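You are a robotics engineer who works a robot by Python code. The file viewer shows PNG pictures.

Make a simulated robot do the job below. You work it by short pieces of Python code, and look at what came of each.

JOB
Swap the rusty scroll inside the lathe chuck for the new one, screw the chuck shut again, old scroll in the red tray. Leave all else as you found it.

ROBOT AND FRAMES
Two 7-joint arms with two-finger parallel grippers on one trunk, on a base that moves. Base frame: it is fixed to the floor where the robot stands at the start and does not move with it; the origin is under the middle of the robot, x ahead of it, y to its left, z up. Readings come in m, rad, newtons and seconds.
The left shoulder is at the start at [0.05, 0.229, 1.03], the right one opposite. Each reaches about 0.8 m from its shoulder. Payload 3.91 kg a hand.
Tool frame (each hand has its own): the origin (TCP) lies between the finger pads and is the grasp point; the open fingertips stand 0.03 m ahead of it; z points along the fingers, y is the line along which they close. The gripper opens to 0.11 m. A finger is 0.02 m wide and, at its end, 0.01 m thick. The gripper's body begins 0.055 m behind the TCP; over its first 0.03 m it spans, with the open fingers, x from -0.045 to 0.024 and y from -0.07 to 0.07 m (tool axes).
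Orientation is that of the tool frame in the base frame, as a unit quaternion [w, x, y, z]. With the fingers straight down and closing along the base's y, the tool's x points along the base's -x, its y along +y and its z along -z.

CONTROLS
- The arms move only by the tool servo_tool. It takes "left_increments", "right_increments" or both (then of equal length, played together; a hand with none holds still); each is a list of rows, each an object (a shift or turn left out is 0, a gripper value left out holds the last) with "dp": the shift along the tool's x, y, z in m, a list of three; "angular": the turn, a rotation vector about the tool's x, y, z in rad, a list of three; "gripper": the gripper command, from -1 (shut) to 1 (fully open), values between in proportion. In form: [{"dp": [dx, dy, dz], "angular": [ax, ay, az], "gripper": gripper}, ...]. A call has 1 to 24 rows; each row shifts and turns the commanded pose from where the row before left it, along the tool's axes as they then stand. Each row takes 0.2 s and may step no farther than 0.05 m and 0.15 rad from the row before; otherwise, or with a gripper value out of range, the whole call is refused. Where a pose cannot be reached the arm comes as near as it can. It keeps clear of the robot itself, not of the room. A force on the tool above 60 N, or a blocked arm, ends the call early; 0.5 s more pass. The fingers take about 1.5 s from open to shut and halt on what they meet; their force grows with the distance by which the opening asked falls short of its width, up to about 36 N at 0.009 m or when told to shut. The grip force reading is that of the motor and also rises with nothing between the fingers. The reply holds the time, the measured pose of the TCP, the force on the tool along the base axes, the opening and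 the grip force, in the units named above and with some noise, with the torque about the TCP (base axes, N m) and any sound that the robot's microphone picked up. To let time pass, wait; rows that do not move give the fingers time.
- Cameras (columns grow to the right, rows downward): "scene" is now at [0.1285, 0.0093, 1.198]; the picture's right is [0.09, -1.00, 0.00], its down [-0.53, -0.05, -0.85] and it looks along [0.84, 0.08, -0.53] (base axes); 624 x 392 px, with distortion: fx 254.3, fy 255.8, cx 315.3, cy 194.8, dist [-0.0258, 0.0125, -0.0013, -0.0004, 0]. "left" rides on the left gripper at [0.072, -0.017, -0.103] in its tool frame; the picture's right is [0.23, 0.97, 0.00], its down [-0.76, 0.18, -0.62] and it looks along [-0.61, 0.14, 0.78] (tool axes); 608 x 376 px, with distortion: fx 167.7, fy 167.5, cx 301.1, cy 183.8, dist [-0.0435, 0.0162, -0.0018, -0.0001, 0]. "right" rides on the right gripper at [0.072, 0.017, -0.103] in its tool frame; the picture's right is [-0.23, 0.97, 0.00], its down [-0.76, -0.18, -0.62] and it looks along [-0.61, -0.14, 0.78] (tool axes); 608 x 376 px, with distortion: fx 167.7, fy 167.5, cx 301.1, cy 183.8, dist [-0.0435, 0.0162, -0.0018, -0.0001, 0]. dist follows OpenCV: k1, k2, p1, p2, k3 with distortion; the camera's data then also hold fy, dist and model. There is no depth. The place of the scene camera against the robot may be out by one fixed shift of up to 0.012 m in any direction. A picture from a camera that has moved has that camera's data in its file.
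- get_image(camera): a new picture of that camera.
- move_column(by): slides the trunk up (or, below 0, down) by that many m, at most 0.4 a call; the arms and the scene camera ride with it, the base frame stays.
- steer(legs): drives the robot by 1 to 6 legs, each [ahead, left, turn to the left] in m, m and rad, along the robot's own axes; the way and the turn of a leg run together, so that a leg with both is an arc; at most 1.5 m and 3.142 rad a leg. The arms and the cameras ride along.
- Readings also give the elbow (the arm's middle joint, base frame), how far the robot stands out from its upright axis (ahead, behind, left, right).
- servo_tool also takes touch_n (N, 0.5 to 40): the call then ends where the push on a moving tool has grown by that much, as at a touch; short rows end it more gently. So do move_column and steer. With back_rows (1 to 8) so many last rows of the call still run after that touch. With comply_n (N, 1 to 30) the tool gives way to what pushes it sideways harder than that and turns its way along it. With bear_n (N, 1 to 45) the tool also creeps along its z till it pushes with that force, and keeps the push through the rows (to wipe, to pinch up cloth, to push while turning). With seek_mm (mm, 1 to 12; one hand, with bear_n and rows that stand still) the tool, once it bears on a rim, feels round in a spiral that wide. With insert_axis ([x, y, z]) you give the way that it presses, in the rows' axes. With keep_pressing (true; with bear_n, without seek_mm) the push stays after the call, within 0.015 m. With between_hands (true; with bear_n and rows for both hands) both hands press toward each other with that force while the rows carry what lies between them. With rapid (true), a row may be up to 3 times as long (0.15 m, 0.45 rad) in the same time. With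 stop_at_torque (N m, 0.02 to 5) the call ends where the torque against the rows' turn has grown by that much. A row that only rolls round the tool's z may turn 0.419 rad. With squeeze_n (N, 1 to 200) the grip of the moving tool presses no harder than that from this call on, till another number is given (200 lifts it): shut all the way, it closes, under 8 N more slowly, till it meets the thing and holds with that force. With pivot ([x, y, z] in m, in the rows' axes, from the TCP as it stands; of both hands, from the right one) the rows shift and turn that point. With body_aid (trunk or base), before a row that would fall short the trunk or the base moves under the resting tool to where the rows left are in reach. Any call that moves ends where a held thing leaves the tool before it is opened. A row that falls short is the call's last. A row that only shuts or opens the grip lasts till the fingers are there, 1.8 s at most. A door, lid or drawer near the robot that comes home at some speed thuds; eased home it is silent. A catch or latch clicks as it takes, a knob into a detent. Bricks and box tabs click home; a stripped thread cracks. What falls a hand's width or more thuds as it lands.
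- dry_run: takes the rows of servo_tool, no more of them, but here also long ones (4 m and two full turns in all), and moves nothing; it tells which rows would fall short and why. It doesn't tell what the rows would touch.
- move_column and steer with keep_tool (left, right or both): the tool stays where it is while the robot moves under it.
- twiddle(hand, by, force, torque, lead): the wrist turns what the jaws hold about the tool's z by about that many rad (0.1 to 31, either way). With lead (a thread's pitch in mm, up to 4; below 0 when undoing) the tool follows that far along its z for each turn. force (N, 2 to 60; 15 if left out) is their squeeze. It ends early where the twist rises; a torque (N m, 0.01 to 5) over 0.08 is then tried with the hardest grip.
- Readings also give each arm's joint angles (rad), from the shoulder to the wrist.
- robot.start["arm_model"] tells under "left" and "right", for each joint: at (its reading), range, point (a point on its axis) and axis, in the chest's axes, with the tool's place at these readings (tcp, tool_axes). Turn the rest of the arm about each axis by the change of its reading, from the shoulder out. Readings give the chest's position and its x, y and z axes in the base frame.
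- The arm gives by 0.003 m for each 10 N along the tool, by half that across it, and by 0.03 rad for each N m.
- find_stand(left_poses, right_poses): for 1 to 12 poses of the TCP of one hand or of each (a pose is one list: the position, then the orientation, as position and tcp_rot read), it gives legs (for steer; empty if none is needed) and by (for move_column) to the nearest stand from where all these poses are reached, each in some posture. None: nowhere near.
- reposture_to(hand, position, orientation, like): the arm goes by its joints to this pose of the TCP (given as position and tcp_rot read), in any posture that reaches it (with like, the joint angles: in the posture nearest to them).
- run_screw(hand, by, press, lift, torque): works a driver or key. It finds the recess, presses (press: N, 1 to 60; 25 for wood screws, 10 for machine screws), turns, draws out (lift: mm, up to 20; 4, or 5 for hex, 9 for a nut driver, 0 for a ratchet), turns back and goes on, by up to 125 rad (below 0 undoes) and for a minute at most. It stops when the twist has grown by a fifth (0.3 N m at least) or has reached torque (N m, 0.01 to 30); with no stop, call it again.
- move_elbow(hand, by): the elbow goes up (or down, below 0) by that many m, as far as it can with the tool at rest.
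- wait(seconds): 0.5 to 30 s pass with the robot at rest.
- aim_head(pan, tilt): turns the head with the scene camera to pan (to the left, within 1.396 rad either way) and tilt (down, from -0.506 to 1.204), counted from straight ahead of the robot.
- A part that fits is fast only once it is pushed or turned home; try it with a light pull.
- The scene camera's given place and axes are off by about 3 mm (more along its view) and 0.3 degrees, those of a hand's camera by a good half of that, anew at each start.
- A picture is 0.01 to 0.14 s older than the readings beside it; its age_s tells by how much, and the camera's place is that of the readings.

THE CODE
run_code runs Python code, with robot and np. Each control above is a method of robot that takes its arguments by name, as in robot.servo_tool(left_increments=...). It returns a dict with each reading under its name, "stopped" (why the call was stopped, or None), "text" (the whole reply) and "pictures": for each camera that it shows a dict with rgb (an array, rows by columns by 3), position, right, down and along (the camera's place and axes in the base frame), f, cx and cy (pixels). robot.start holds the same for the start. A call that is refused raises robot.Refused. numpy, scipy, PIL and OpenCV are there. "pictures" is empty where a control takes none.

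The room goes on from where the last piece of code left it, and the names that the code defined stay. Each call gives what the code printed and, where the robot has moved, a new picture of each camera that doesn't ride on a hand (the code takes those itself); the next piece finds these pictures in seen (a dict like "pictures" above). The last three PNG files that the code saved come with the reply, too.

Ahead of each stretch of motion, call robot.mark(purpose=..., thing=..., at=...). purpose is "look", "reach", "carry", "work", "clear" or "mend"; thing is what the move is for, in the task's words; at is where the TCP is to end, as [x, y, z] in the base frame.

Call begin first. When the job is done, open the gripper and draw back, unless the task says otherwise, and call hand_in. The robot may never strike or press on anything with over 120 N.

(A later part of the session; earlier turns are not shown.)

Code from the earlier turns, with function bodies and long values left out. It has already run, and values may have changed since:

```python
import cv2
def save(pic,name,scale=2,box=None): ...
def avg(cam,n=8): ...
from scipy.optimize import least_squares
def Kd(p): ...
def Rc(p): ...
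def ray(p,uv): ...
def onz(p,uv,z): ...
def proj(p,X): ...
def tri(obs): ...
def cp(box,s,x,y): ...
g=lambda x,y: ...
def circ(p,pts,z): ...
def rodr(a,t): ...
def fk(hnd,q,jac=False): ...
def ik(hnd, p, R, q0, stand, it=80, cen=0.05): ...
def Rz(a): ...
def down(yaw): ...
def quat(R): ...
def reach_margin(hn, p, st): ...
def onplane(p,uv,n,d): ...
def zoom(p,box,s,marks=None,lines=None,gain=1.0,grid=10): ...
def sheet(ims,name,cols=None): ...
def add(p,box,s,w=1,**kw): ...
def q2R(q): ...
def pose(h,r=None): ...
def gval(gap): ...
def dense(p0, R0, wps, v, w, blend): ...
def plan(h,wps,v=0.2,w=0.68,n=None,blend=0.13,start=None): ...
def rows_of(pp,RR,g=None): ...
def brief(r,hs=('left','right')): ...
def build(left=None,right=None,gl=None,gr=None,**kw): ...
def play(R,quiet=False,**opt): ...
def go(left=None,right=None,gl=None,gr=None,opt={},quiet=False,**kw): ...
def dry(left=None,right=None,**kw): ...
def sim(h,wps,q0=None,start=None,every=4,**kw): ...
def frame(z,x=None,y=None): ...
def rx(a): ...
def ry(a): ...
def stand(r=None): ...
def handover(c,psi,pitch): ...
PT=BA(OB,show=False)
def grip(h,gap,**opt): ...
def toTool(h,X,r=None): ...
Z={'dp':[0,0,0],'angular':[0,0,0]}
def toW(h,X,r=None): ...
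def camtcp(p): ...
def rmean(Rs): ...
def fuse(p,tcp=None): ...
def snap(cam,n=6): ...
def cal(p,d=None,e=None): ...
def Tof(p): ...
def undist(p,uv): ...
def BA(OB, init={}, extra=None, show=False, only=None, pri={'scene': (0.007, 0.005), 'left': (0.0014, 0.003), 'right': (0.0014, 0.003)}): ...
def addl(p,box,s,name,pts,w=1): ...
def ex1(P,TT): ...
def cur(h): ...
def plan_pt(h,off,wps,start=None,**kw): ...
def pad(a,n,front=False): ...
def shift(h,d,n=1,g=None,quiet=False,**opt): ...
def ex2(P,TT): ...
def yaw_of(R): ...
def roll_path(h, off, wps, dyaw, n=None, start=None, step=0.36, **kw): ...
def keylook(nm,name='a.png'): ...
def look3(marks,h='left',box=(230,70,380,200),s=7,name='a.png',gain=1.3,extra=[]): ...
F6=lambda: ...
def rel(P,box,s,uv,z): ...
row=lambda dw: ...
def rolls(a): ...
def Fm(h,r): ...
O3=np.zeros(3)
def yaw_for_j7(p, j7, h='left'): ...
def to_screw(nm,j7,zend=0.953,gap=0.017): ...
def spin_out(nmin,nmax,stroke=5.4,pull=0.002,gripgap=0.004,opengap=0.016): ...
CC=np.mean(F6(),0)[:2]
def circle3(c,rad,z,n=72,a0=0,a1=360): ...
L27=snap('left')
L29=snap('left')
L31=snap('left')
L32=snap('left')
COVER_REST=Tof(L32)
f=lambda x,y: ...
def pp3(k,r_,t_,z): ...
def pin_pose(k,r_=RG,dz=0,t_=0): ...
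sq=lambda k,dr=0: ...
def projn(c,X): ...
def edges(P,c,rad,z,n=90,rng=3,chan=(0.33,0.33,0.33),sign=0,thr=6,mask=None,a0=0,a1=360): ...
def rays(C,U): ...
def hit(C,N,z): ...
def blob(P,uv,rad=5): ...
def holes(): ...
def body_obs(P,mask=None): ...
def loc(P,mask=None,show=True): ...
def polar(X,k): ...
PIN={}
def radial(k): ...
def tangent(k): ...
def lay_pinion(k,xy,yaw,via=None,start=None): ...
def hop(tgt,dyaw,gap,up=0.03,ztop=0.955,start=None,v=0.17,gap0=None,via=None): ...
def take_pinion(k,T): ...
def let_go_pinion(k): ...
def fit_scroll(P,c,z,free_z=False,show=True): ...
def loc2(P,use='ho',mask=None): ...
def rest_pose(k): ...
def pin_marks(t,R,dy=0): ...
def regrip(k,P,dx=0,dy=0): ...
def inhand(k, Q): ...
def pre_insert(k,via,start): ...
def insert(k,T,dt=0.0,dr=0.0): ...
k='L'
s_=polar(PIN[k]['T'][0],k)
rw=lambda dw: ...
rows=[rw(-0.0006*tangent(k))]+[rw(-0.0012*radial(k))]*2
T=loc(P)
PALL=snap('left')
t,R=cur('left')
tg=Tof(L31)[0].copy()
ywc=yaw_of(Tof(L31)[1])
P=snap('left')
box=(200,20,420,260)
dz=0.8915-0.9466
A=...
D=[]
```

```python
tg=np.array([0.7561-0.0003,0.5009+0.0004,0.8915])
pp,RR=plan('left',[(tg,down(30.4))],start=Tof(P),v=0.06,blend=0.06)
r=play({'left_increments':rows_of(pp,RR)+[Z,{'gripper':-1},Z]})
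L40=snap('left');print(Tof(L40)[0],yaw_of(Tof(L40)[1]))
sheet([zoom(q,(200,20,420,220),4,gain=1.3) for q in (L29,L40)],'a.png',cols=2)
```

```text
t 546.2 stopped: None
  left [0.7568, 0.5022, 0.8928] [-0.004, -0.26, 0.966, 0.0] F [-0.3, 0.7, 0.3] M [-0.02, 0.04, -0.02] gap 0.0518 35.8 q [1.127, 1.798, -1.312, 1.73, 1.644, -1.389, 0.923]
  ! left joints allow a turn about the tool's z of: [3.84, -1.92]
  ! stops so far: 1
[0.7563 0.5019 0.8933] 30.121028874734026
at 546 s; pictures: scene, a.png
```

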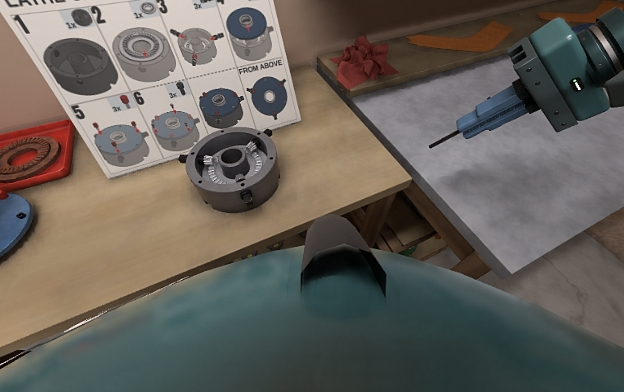

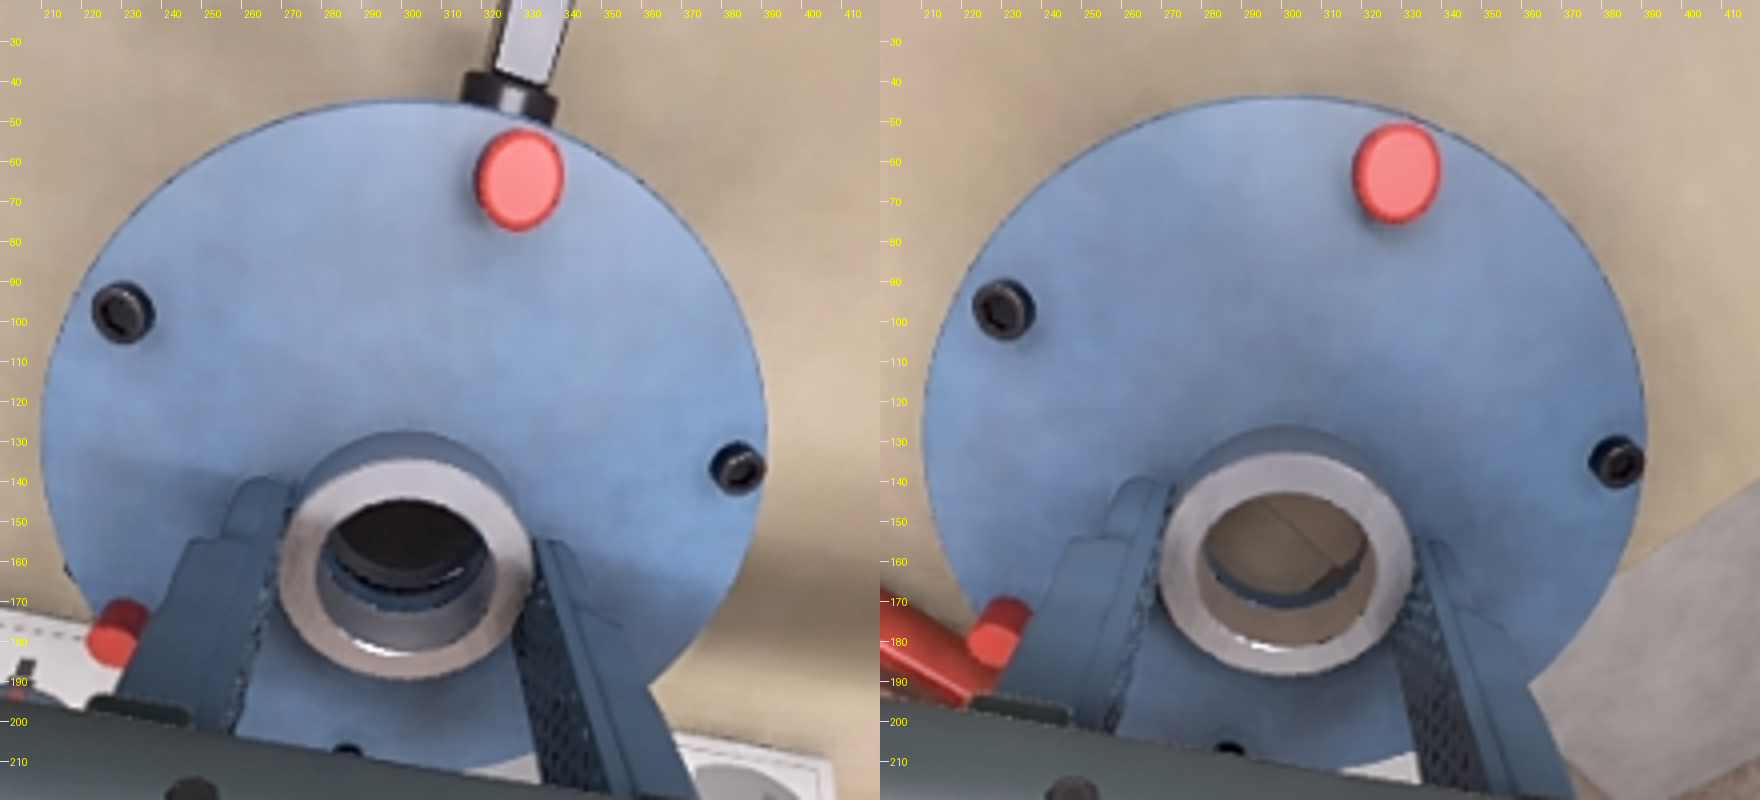

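```python
robot.mark(purpose='carry',thing='cover (back onto the chuck)',at=[0.6913,0.069,0.9472])
t,R=Tof(L40)
goal=np.array([0.6905+0.0008,0.069,0.9665])
r=go(left=[(t+[0,0,0.03],R),(np.r_[t[0]-0.006,t[1]-0.03,0.985],down(27)),(np.array([0.72,0.30,0.998]),down(14)),(np.r_[goal[:2]+[0.001,0.012],0.992],down(0.3)),(goal,down(-0.2))],v=0.13,start=(t,R),blend=0.2)
r=play({'left_increments':[Z,Z,Z]})
L41=snap('left');S41=snap('scene');print(Tof(L41)[0],yaw_of(Tof(L41)[1]),Tof(L41)[1][:,2])
sheet([zoom(q,(200,10,420,220),4,gain=1.3) for q in (L29,L41)],'a.png',cols=2)
zoom(S41,(170,100,300,230),8,gain=1.3,marks=proj(cal(S41),holes())).save('b.png')
```

```text
t 552.1 stopped: None
  left [0.6942, 0.0691, 0.965] [0.003, -0.001, 1.0, 0.001] F [-1.1, 0.7, -13.7] M [-0.02, 0.04, 0.0] gap 0.0518 36.0 q [1.503, 0.721, -1.342, 1.888, 1.574, -1.763, 1.623]
  ! left joints allow a turn about the tool's z of: [4.538, -1.396]
  ! stops so far: 1
t 553.3 stopped: None
  left [0.6916, 0.0698, 0.965] [0.002, -0.001, 1.0, 0.001] F [-0.6, 0.3, -13.4] M [0.04, -0.01, 0.0] gap 0.0518 36.0 q [1.503, 0.719, -1.342, 1.888, 1.574, -1.765, 1.625]
  ! left joints allow a turn about the tool's z of: [4.538, -1.396]
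  ! stops so far: 1
[0.6919 0.0694 0.9644] 0.11175072113660366 [ 0.0056  0.0022 -1.    ]
at 553 s; pictures: scene, a.png, b.png
```

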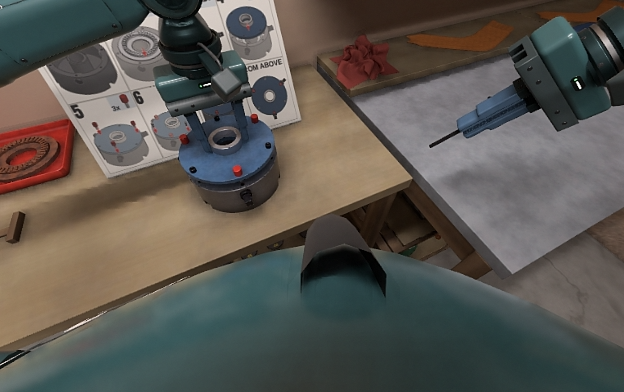

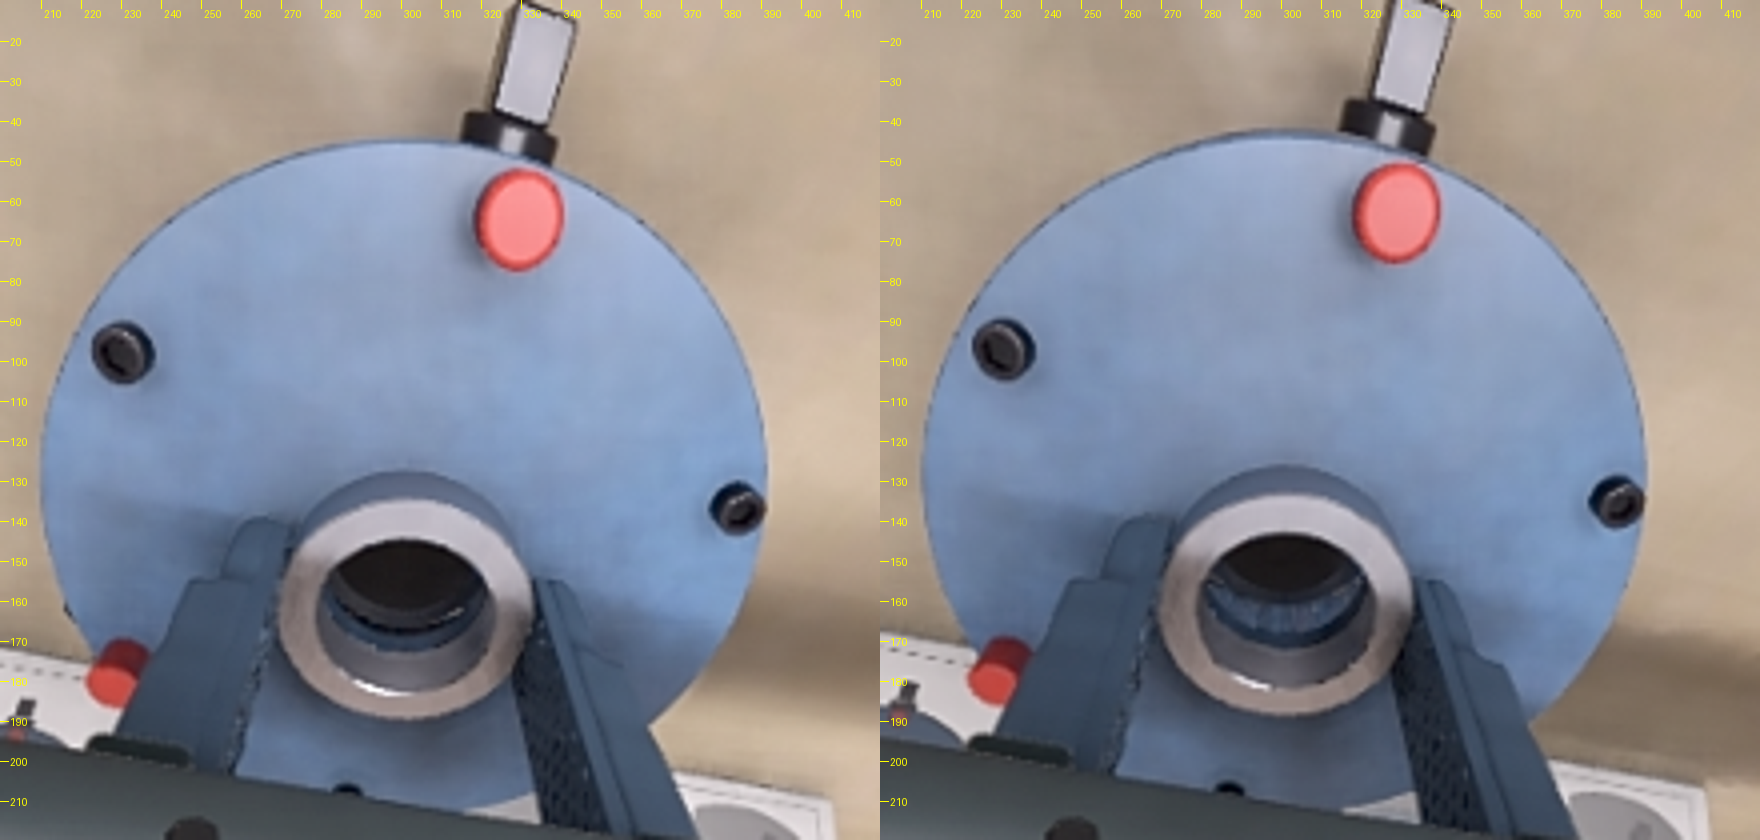

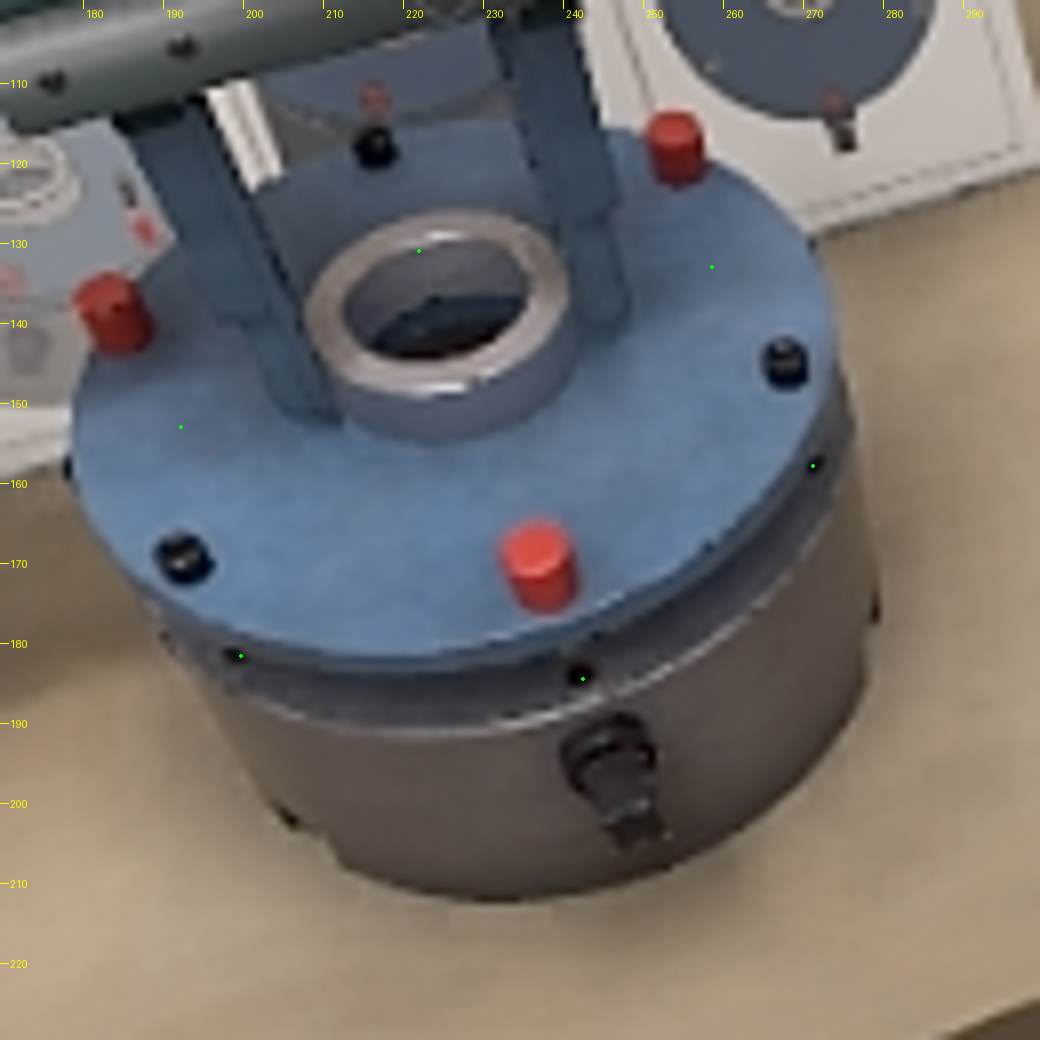

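```python
sheet([zoom(q,(295,5,360,85),9,gain=1.3) for q in (L27,L29,L41)]+[zoom(q,(268,125,333,195),9,gain=2.2) for q in (L27,L29,L41)],'a.png',cols=3)
def tm(A,B,box,m=8):
    a=A['rgb'].astype(np.float32);b=B['rgb'].astype(np.float32)
    a=cv2.resize(a[box[1]:box[3],box[0]:box[2]],None,fx=8,fy=8,interpolation=cv2.INTER_CUBIC);b=cv2.resize(b[box[1]-m:box[3]+m,box[0]-m:box[2]+m],None,fx=8,fy=8,interpolation=cv2.INTER_CUBIC)
    _,v,_,l=cv2.minMaxLoc(cv2.matchTemplate(b,a,cv2.TM_CCOEFF_NORMED));return np.array([l[0]/8-m,l[1]/8-m]),round(v,3)
FE={'pinion':((313,28,343,43),0.897,False),'pF':((316,54,342,80),0.9254,True),'sR':((220,88,241,108),0.917,True),'sL':((374,127,390,146),0.917,True),'col':((280,130,322,146),0.930,True),'pR':((219,168,234,188),0.9254,True)}
def covfeat(Q,ref=L29,dzc=0):
    o={}
    for n,(b,z,oncov) in FE.items():
        c=np.array([(b[0]+b[2]-1)/2,(b[1]+b[3]-1)/2]);d,v=tm(ref,Q,b)
        zz=z+(Tof(Q)[0][2]-0.9466-dzc if oncov else 0)
        o[n]=onz(cal(Q),c+d,zz);print('  ',n,d,v,o[n].round(4))
    return o
o27=covfeat(L27);o29=covfeat(L29);o41=covfeat(L41,dzc=0.0005)
for n in FE: print(n,((o41[n]-o29[n])*1e3).round(2),((o41[n]-o27[n])*1e3).round(2),((o29[n]-o27[n])*1e3).round(2))
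```

```text
pinion [ 1.625 -1.5  ] 0.933 [0.6031 0.0688 0.897 ]
   pF [-0.875 -0.25 ] 0.994 [0.6204 0.0697 0.9254]
   sR [-3.375  0.75 ] 0.94 [0.6555 0.0059 0.917 ]
   sL [0.625 1.875] 0.916 [0.6572 0.1315 0.917 ]
   col [0. 0.] 0.997 [0.6673 0.0636 0.93  ]
   pR [-0.125  0.   ] 0.876 [0.7227 0.0055 0.9254]
   pinion [0. 0.] 1.0 [0.6024 0.0694 0.897 ]
   pF [0. 0.] 1.0 [0.6197 0.0704 0.9371]
   sR [0. 0.] 1.0 [0.6536 0.0084 0.9287]
   sL [0. 0.] 1.0 [0.6553 0.1303 0.9287]
   col [0. 0.] 0.998 [0.6666 0.0636 0.9417]
   pR [0. 0.] 1.0 [0.7218 0.0056 0.9371]
   pinion [-0.5   -3.125] 0.976 [0.6025 0.0687 0.897 ]
   pF [-0.625 -1.625] 0.99 [0.6211 0.0697 0.9427]
   sR [ 0.25  -0.875] 0.993 [0.6556 0.0084 0.9343]
   sL [-0.125 -1.75 ] 0.995 [0.6557 0.1296 0.9343]
   col [-0.125 -1.5  ] 0.987 [0.6678 0.0635 0.9473]
   pR [ 0.5   -0.625] 0.934 [0.724  0.0063 0.9427]
pinion [ 0.08 -0.69  0.  ] [-0.66 -0.08  0.  ] [-0.74  0.62  0.  ]
pF [ 1.39 -0.76  5.61] [ 0.72 -0.03 17.26] [-0.67  0.73 11.65]
sR [2.   0.06 5.61] [ 0.18  2.55 17.26] [-1.83  2.5  11.65]
sL [ 0.46 -0.68  5.61] [-1.47 -1.91 17.26] [-1.93 -1.22 11.65]
col [ 1.17 -0.17  5.61] [ 0.51 -0.1  17.26] [-0.65  0.07 11.65]
pR [2.24 0.71 5.61] [ 1.36  0.84 17.26] [-0.88  0.13 11.65]
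at 553 s; pictures: a.png
```

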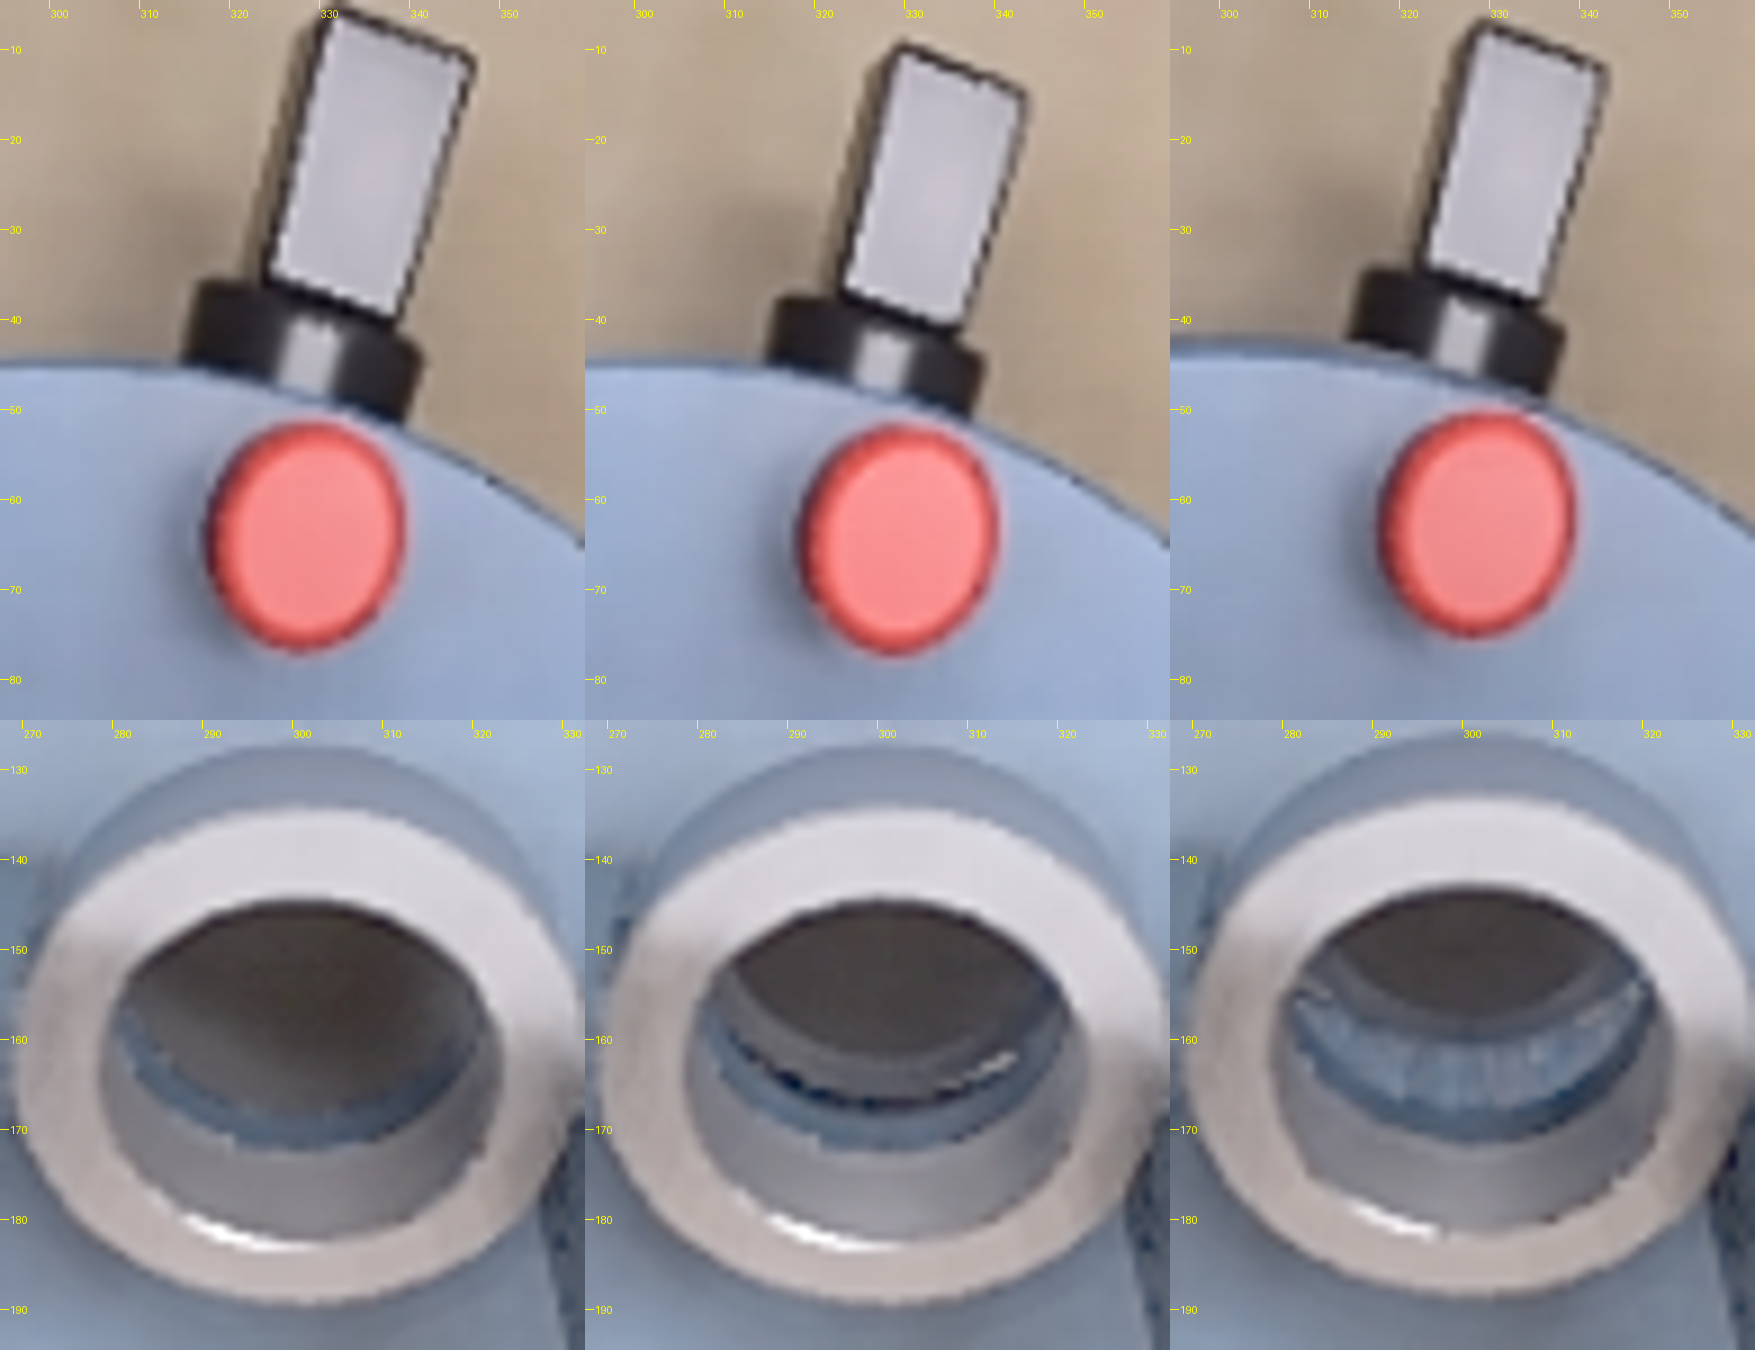

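```python
from scipy.ndimage import map_coordinates,gaussian_filter
def arcfit(Q,c,z,r0,angs,w=0.003,sign=1,ch=None):
    g=gaussian_filter(np.log(Q['rgb'].astype(float).mean(2)+8),0.5);C=cal(Q);pts=[]
    for a in np.radians(angs):
        rr=np.linspace(r0-w,r0+w,41);X=np.c_[c[0]+rr*np.cos(a),c[1]+rr*np.sin(a),np.full(41,z)]
        uv=proj(C,X);v=map_coordinates(g,[uv[:,1],uv[:,0]],order=3);d=np.gradient(v)*sign;i=np.argmax(d[2:-2])+2
        pts.append(X[i,:2])
    return np.array(pts)
# hub: locate its inner edge in the open-chuck picture
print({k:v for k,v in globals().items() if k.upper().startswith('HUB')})
for nm,Q in (('L29',L29),('L41',L41)):
    for z in (0.9047,):
        pts=arcfit(Q,CC,z,0.0165,np.arange(-45,46,5),w=0.004)
        s=least_squares(lambda x:np.linalg.norm(pts-x[:2],axis=1)-0.0175,CC,loss='cauchy',f_scale=0.0003);print(nm,z,s.x.round(4),(s.fun*1e3).round(1))
        Q['hp']=proj(cal(Q),np.c_[pts,np.full(len(pts),z)])
sheet([zoom(q,(268,125,333,195),11,gain=2.2,marks=q['hp']) for q in (L29,L41)],'a.png')
# head camera: pins and screws against the holes
C=cal(S41);H=holes();dzc=Tof(L41)[0][2]-0.9471
mk=[];ln=[]
for i,h in enumerate(H):
    top=(0.9254 if i%2 else 0.919)+dzc
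    uv=proj(C,[h,np.r_[h[:2],top]]);mk+=list(uv)
zoom(S41,(170,105,285,195),13,gain=1.4,marks=mk).save('b.png')
```

```text
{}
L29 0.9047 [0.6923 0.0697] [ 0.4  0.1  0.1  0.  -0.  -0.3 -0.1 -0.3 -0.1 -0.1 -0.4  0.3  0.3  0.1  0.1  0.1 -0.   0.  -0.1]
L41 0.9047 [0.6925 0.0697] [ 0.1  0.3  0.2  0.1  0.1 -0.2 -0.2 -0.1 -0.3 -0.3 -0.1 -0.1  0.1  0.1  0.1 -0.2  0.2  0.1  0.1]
at 553 s; pictures: a.png, b.png
```

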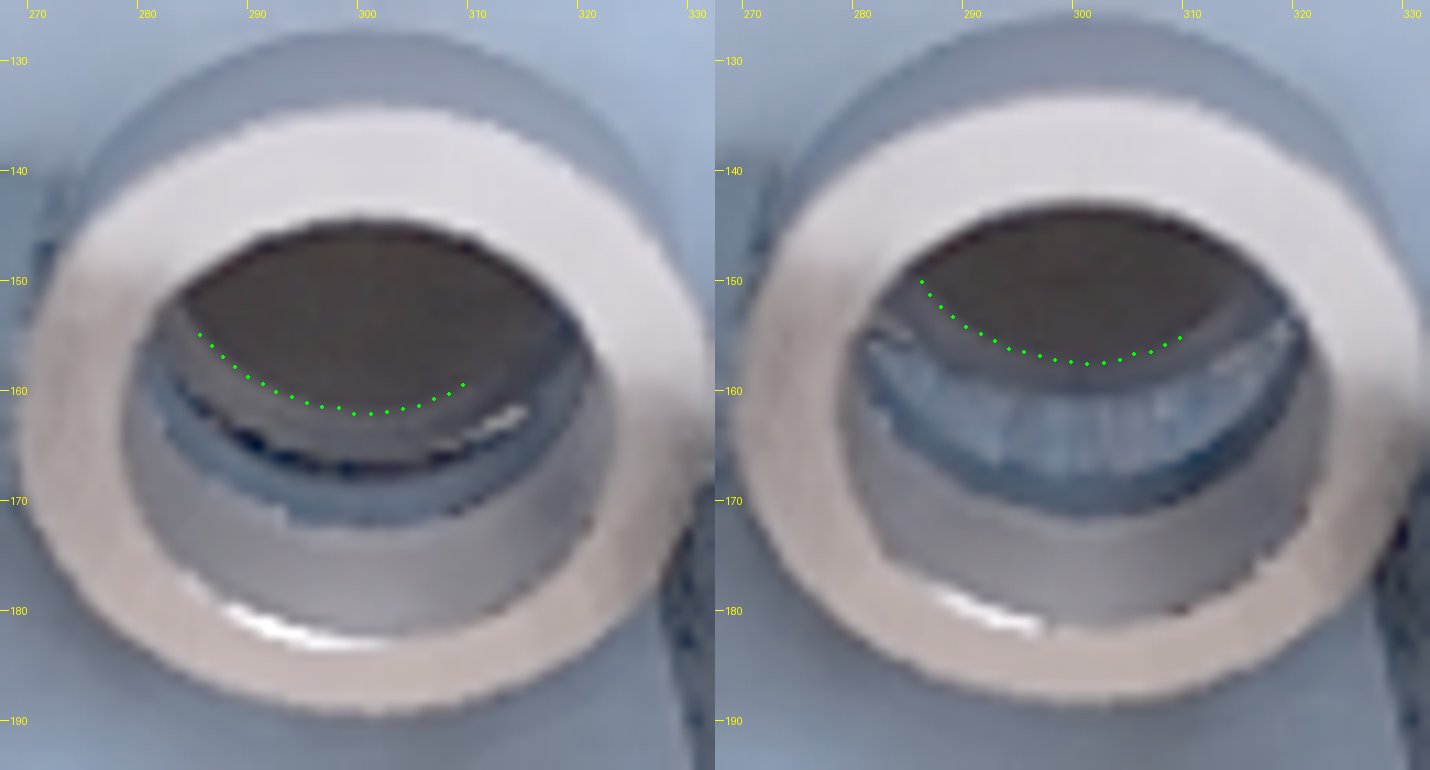

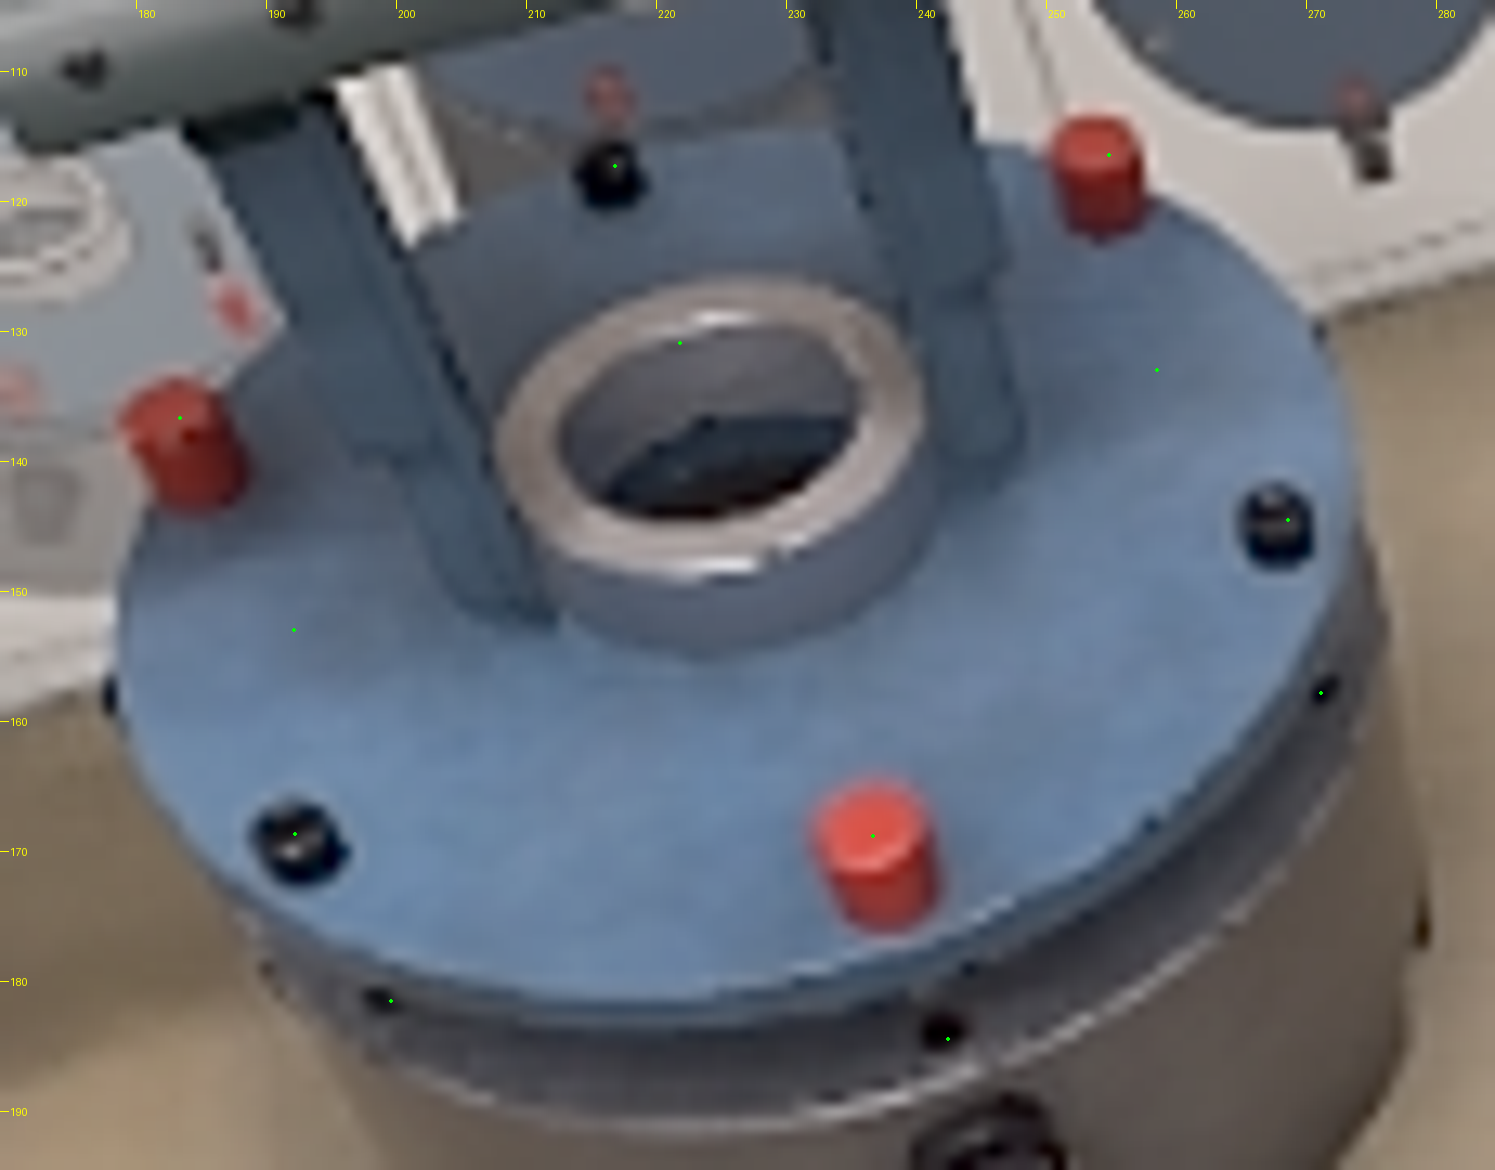

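```python
R=pose('left')[1]
rows=[{'dp':[float(x) for x in R.T@np.array([-0.0012,-0.0002,-0.002])],'angular':[0,0,float(np.radians(0.3))]},{'dp':[0,0,0.002]}]+[{'dp':[0,0,0.002]}]*8
r=play({'left_increments':rows},touch_n=7)
L42=snap('left');S42=snap('scene');print(Tof(L42)[0],yaw_of(Tof(L42)[1]),Tof(L42)[1][:,2])
sheet([zoom(q,(200,10,420,220),4,gain=1.3) for q in (L27,L42)],'a.png',cols=2)
C=cal(S42);mk=[proj(C,np.r_[h[:2],0.9254 if i%2 else 0.919])[0] for i,h in enumerate(holes())]
zoom(S42,(170,110,285,205),12,gain=1.4,marks=mk).save('b.png')
```

```text
t 555.6 stopped: None
  left [0.6923, 0.0693, 0.9486] [-0.002, 0.004, 1.0, 0.001] F [-0.1, 0.2, -8.3] M [0.01, 0.35, -0.05] gap 0.0522 36.0 q [1.468, 0.721, -1.356, 1.89, 1.546, -1.737, 1.609]
  ! left joints allow a turn about the tool's z of: [4.538, -1.396]
  ! stops so far: 1
[0.6917 0.0688 0.9477] -0.48484807177781863 [-0.0031  0.0023 -1.    ]
at 556 s; pictures: scene, a.png, b.png
```

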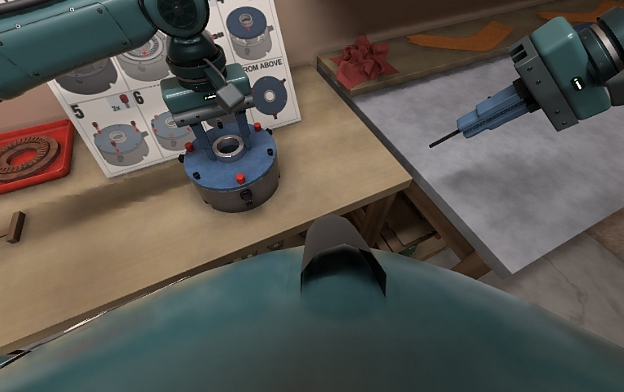

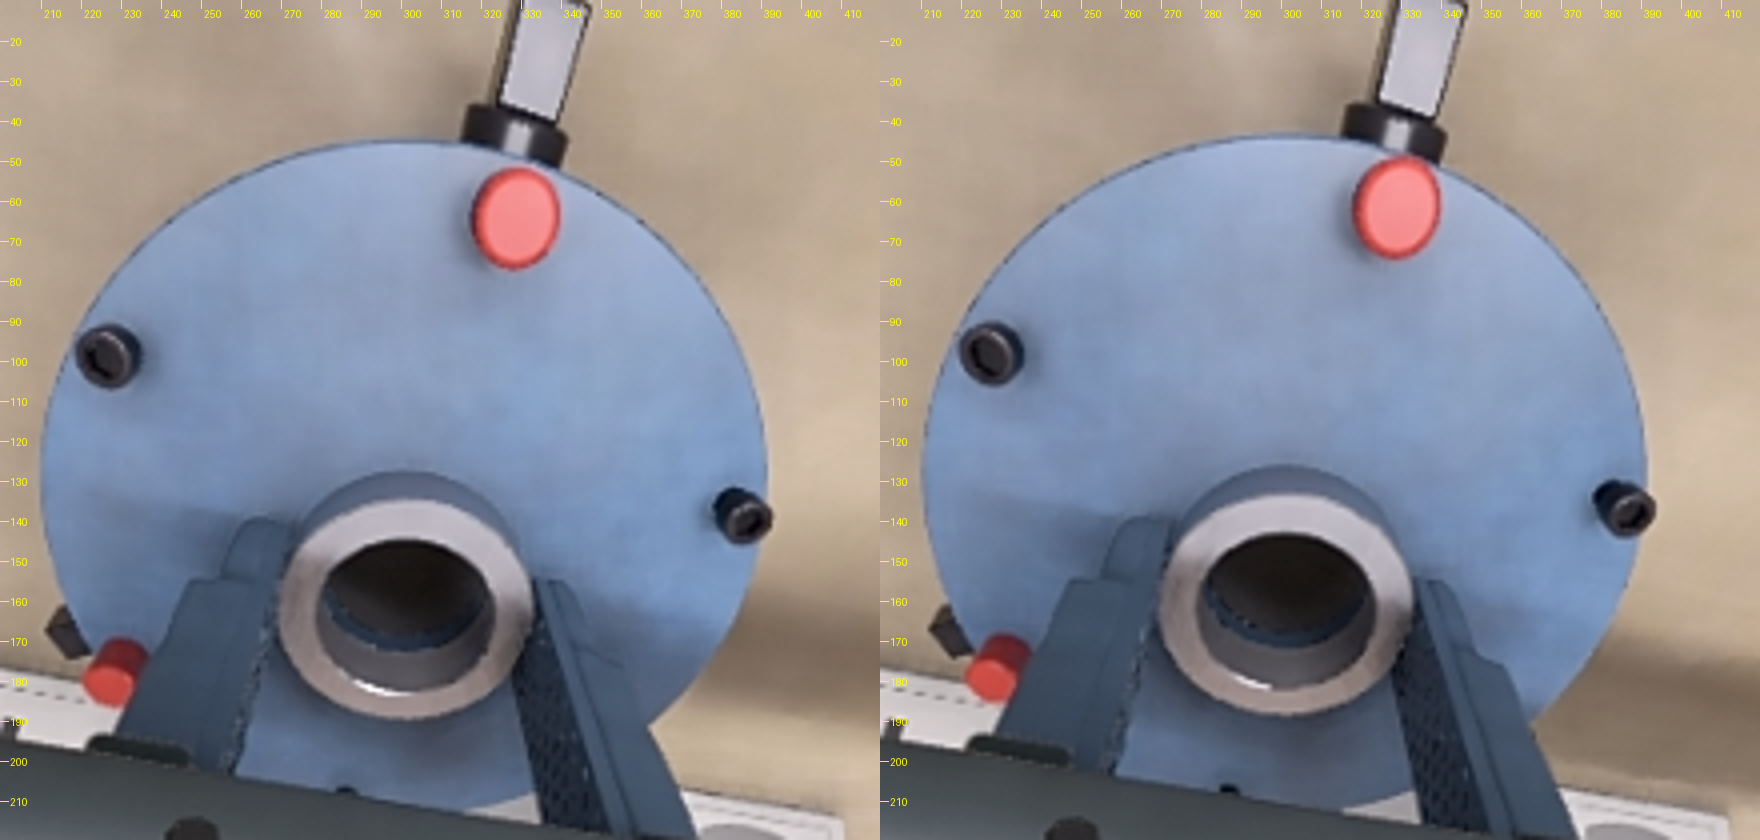

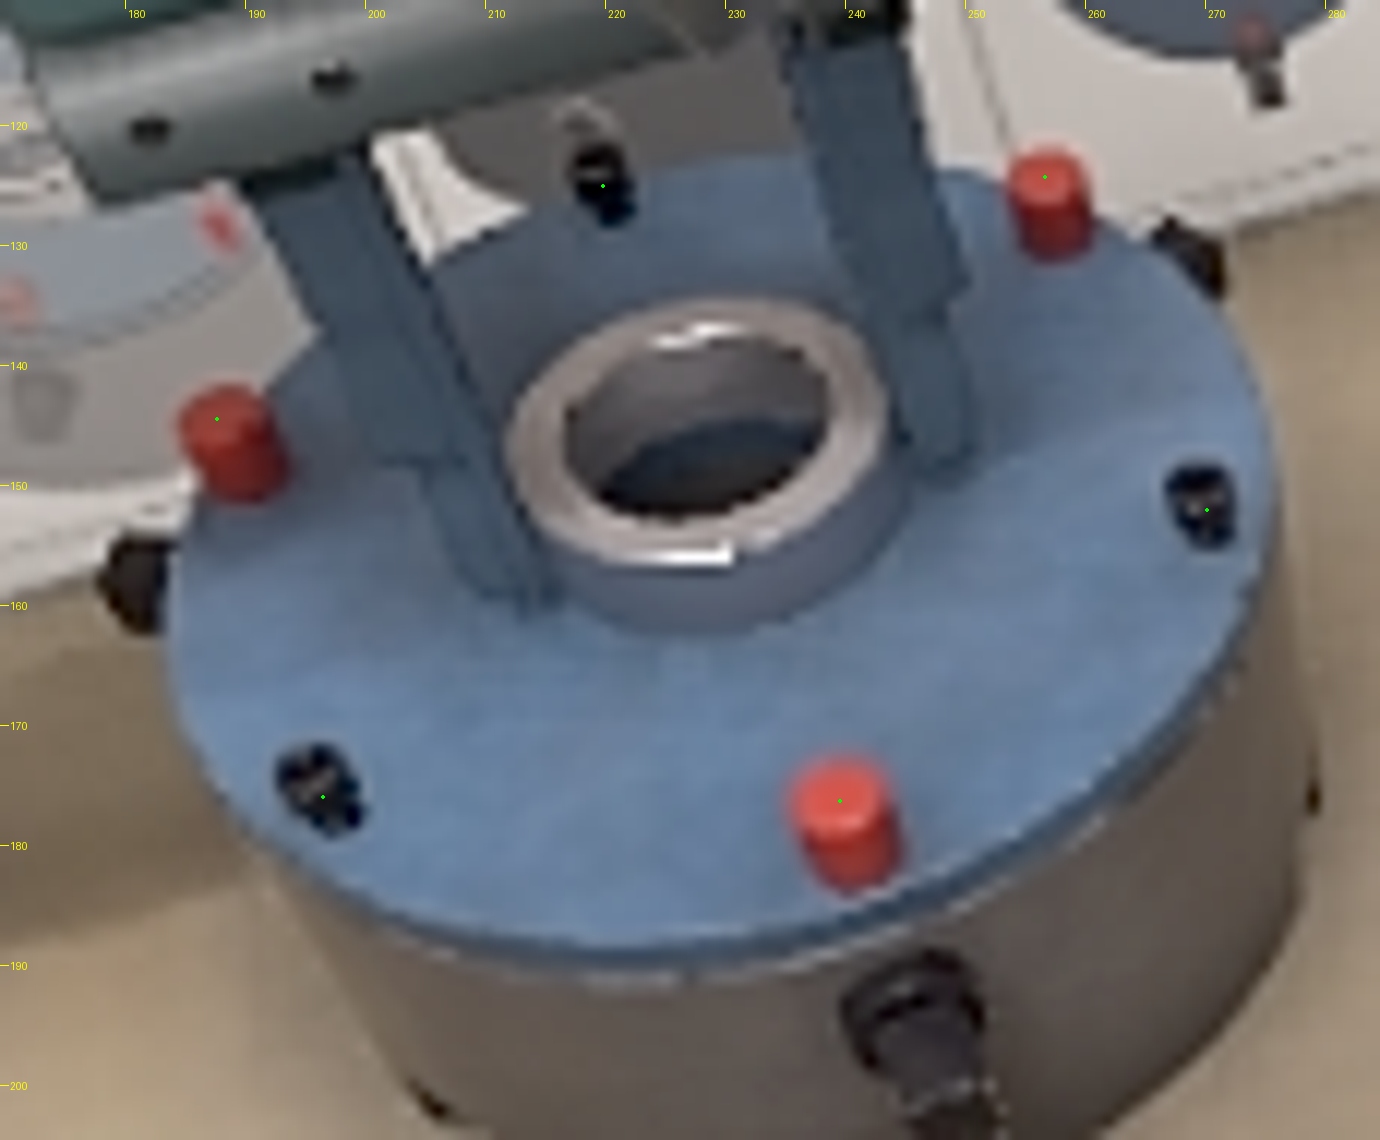

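```python
R=pose('left')[1]
rows=[{'dp':[float(x) for x in R.T@np.array([0.0007,0.0001,-0.0008])]},{'dp':[0,0,0.0012]},{'dp':[0,0,0.0006]},Z,Z]
r=play({'left_increments':rows})
L43=snap('left');print(Tof(L43)[0],yaw_of(Tof(L43)[1]),Tof(L43)[1][:,2])
sheet([zoom(q,(200,10,420,220),4,gain=1.3) for q in (L27,L43)],'a.png',cols=2)
o43=covfeat(L43,ref=L27,dzc=0.0005)
```

```text
t 556.7 stopped: None
  left [0.6923, 0.0693, 0.9486] [-0.002, 0.004, 1.0, 0.001] F [-3.0, 2.0, -0.5] M [0.01, 0.28, -0.05] gap 0.0521 35.6 q [1.468, 0.721, -1.356, 1.888, 1.546, -1.737, 1.607]
  ! left joints allow a turn about the tool's z of: [4.538, -1.396]
  ! stops so far: 1
[0.6917 0.0688 0.9477] -0.48480114642821914 [-0.0031  0.0023 -1.    ]
   pinion [-0.25 -0.75] 0.986 [0.6045 0.0681 0.897 ]
   pF [ 0.25 -2.5 ] 0.985 [0.6203 0.0703 0.926 ]
   sR [ 0.625 -0.75 ] 0.989 [0.6547 0.0084 0.9176]
   sL [ 0.5 -2. ] 0.984 [0.6557 0.13   0.9176]
   col [-0.125 -1.5  ] 0.989 [0.6675 0.0632 0.9306]
   pR [ 0.625 -0.875] 0.966 [0.7225 0.0057 0.926 ]
at 557 s; pictures: scene, a.png
```

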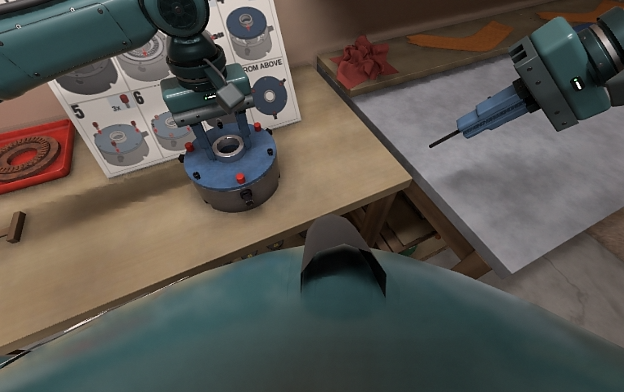

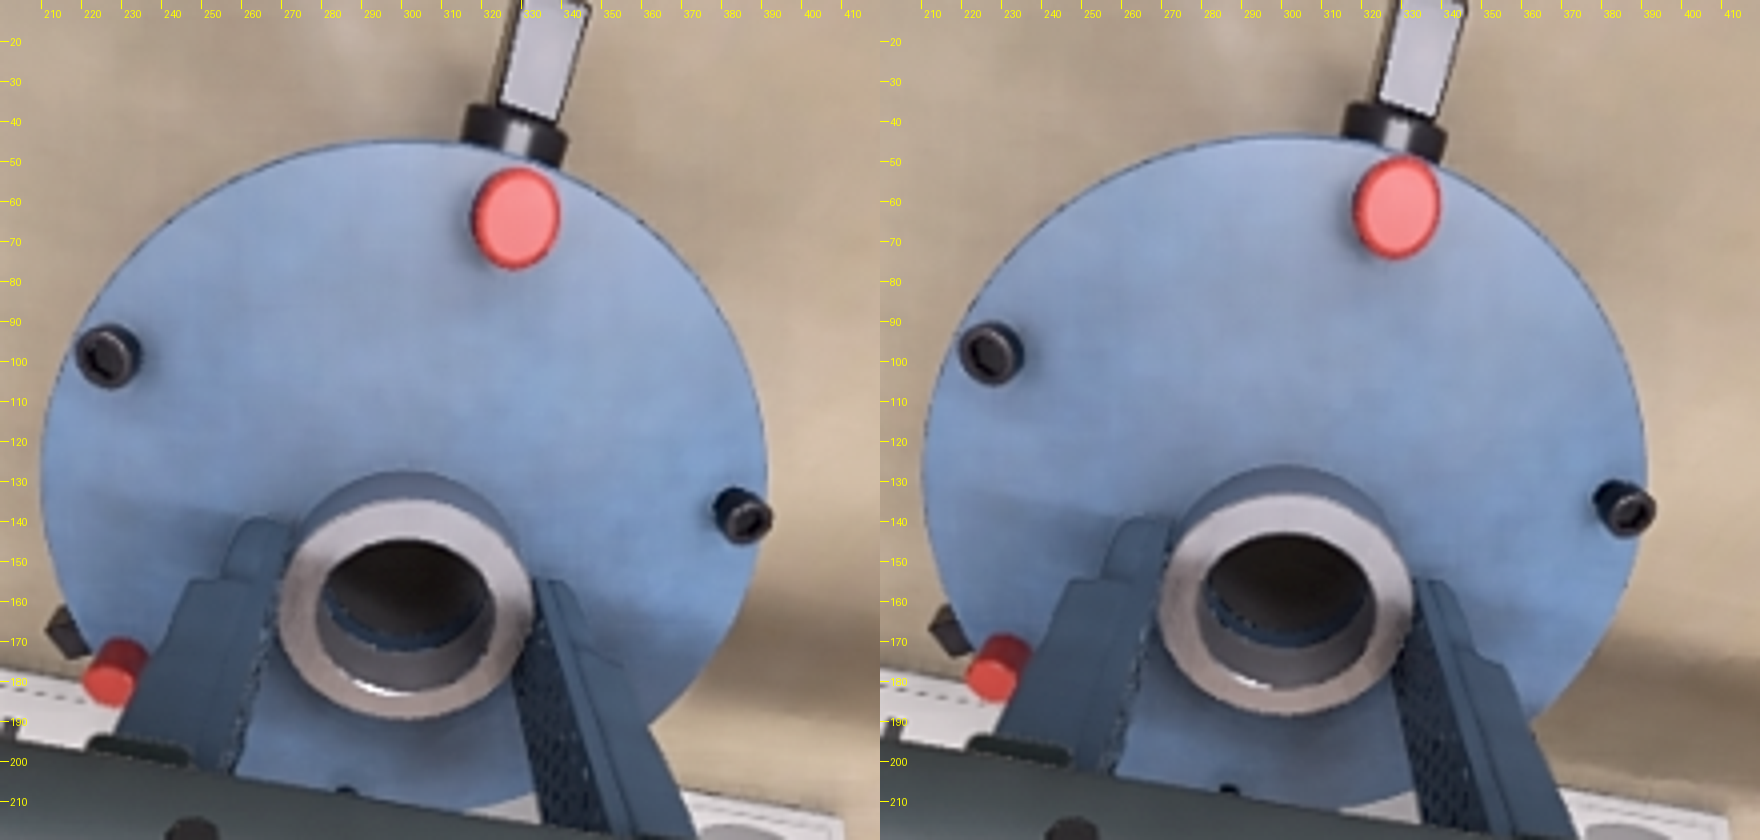

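```python
known=('t:','left_','right_','trunk travel','robot x','stands out','chest ','head pan')
import linecache
robot.mark(purpose='clear',thing='cover',at=[0.692,0.069,0.968])
grip('left',0.064)
nm='sR';t,R=cur('left');tg=np.r_[PT[nm][:2],0.956]
dy=yaw_for_j7(tg,2.72);print('roll',dy)
robot.mark(purpose='reach',thing='front right cover screw',at=[*PT[nm][:2],0.946])
up_=0.968-t[2];first=[{'dp':[0,0,-up_*0.35]},{'dp':[0,0,-up_*0.65]}];t2=t-R[:,2]*up_
rows=first+rows_of(*roll_path('left',O3,[t2+[0,0,0.006],np.r_[tg[:2],0.974],tg],dy,v=0.08,start=(t2,R),step=0.3),g=0.017)
r=play({'left_increments':rows},rapid=True)
S44=snap('scene');C=cal(S44);mk=[proj(C,np.r_[h[:2],0.9254 if i%2 else 0.919])[0] for i,h in enumerate(holes())]
La=look3([PT[nm]+[0,0,0.0035]],box=(270,120,335,185),s=12,extra=[zoom(S44,(170,110,295,205),8,gain=1.4,marks=mk)]);print(Tof(La)[0])
```

```text
t 558.8 stopped: None
  left [0.6912, 0.0694, 0.9478] [0.002, 0.005, 1.0, -0.001] F [0.2, -0.8, -0.1] M [0.0, -0.02, 0.0] gap 0.0641 0.0 q [1.468, 0.723, -1.354, 1.892, 1.539, -1.735, 1.607]
  ! left joints allow a turn about the tool's z of: [4.538, -1.396]
  ! stops so far: 1
roll 55.80285972089548
t 561.4 stopped: None
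  left [0.6569, 0.0074, 0.9505] [0.0, -0.466, 0.885, 0.002] F [-0.2, -0.7, -1.1] M [-0.01, -0.04, 0.01] gap 0.0169 0.0 q [1.501, 0.513, -1.379, 1.824, 1.553, -1.742, 2.73]
  ! left joints allow a turn about the tool's z of: [5.585, -0.175]
  ! stops so far: 1
[0.6558 0.0069 0.9508]
at 561 s; pictures: scene, a.png
```

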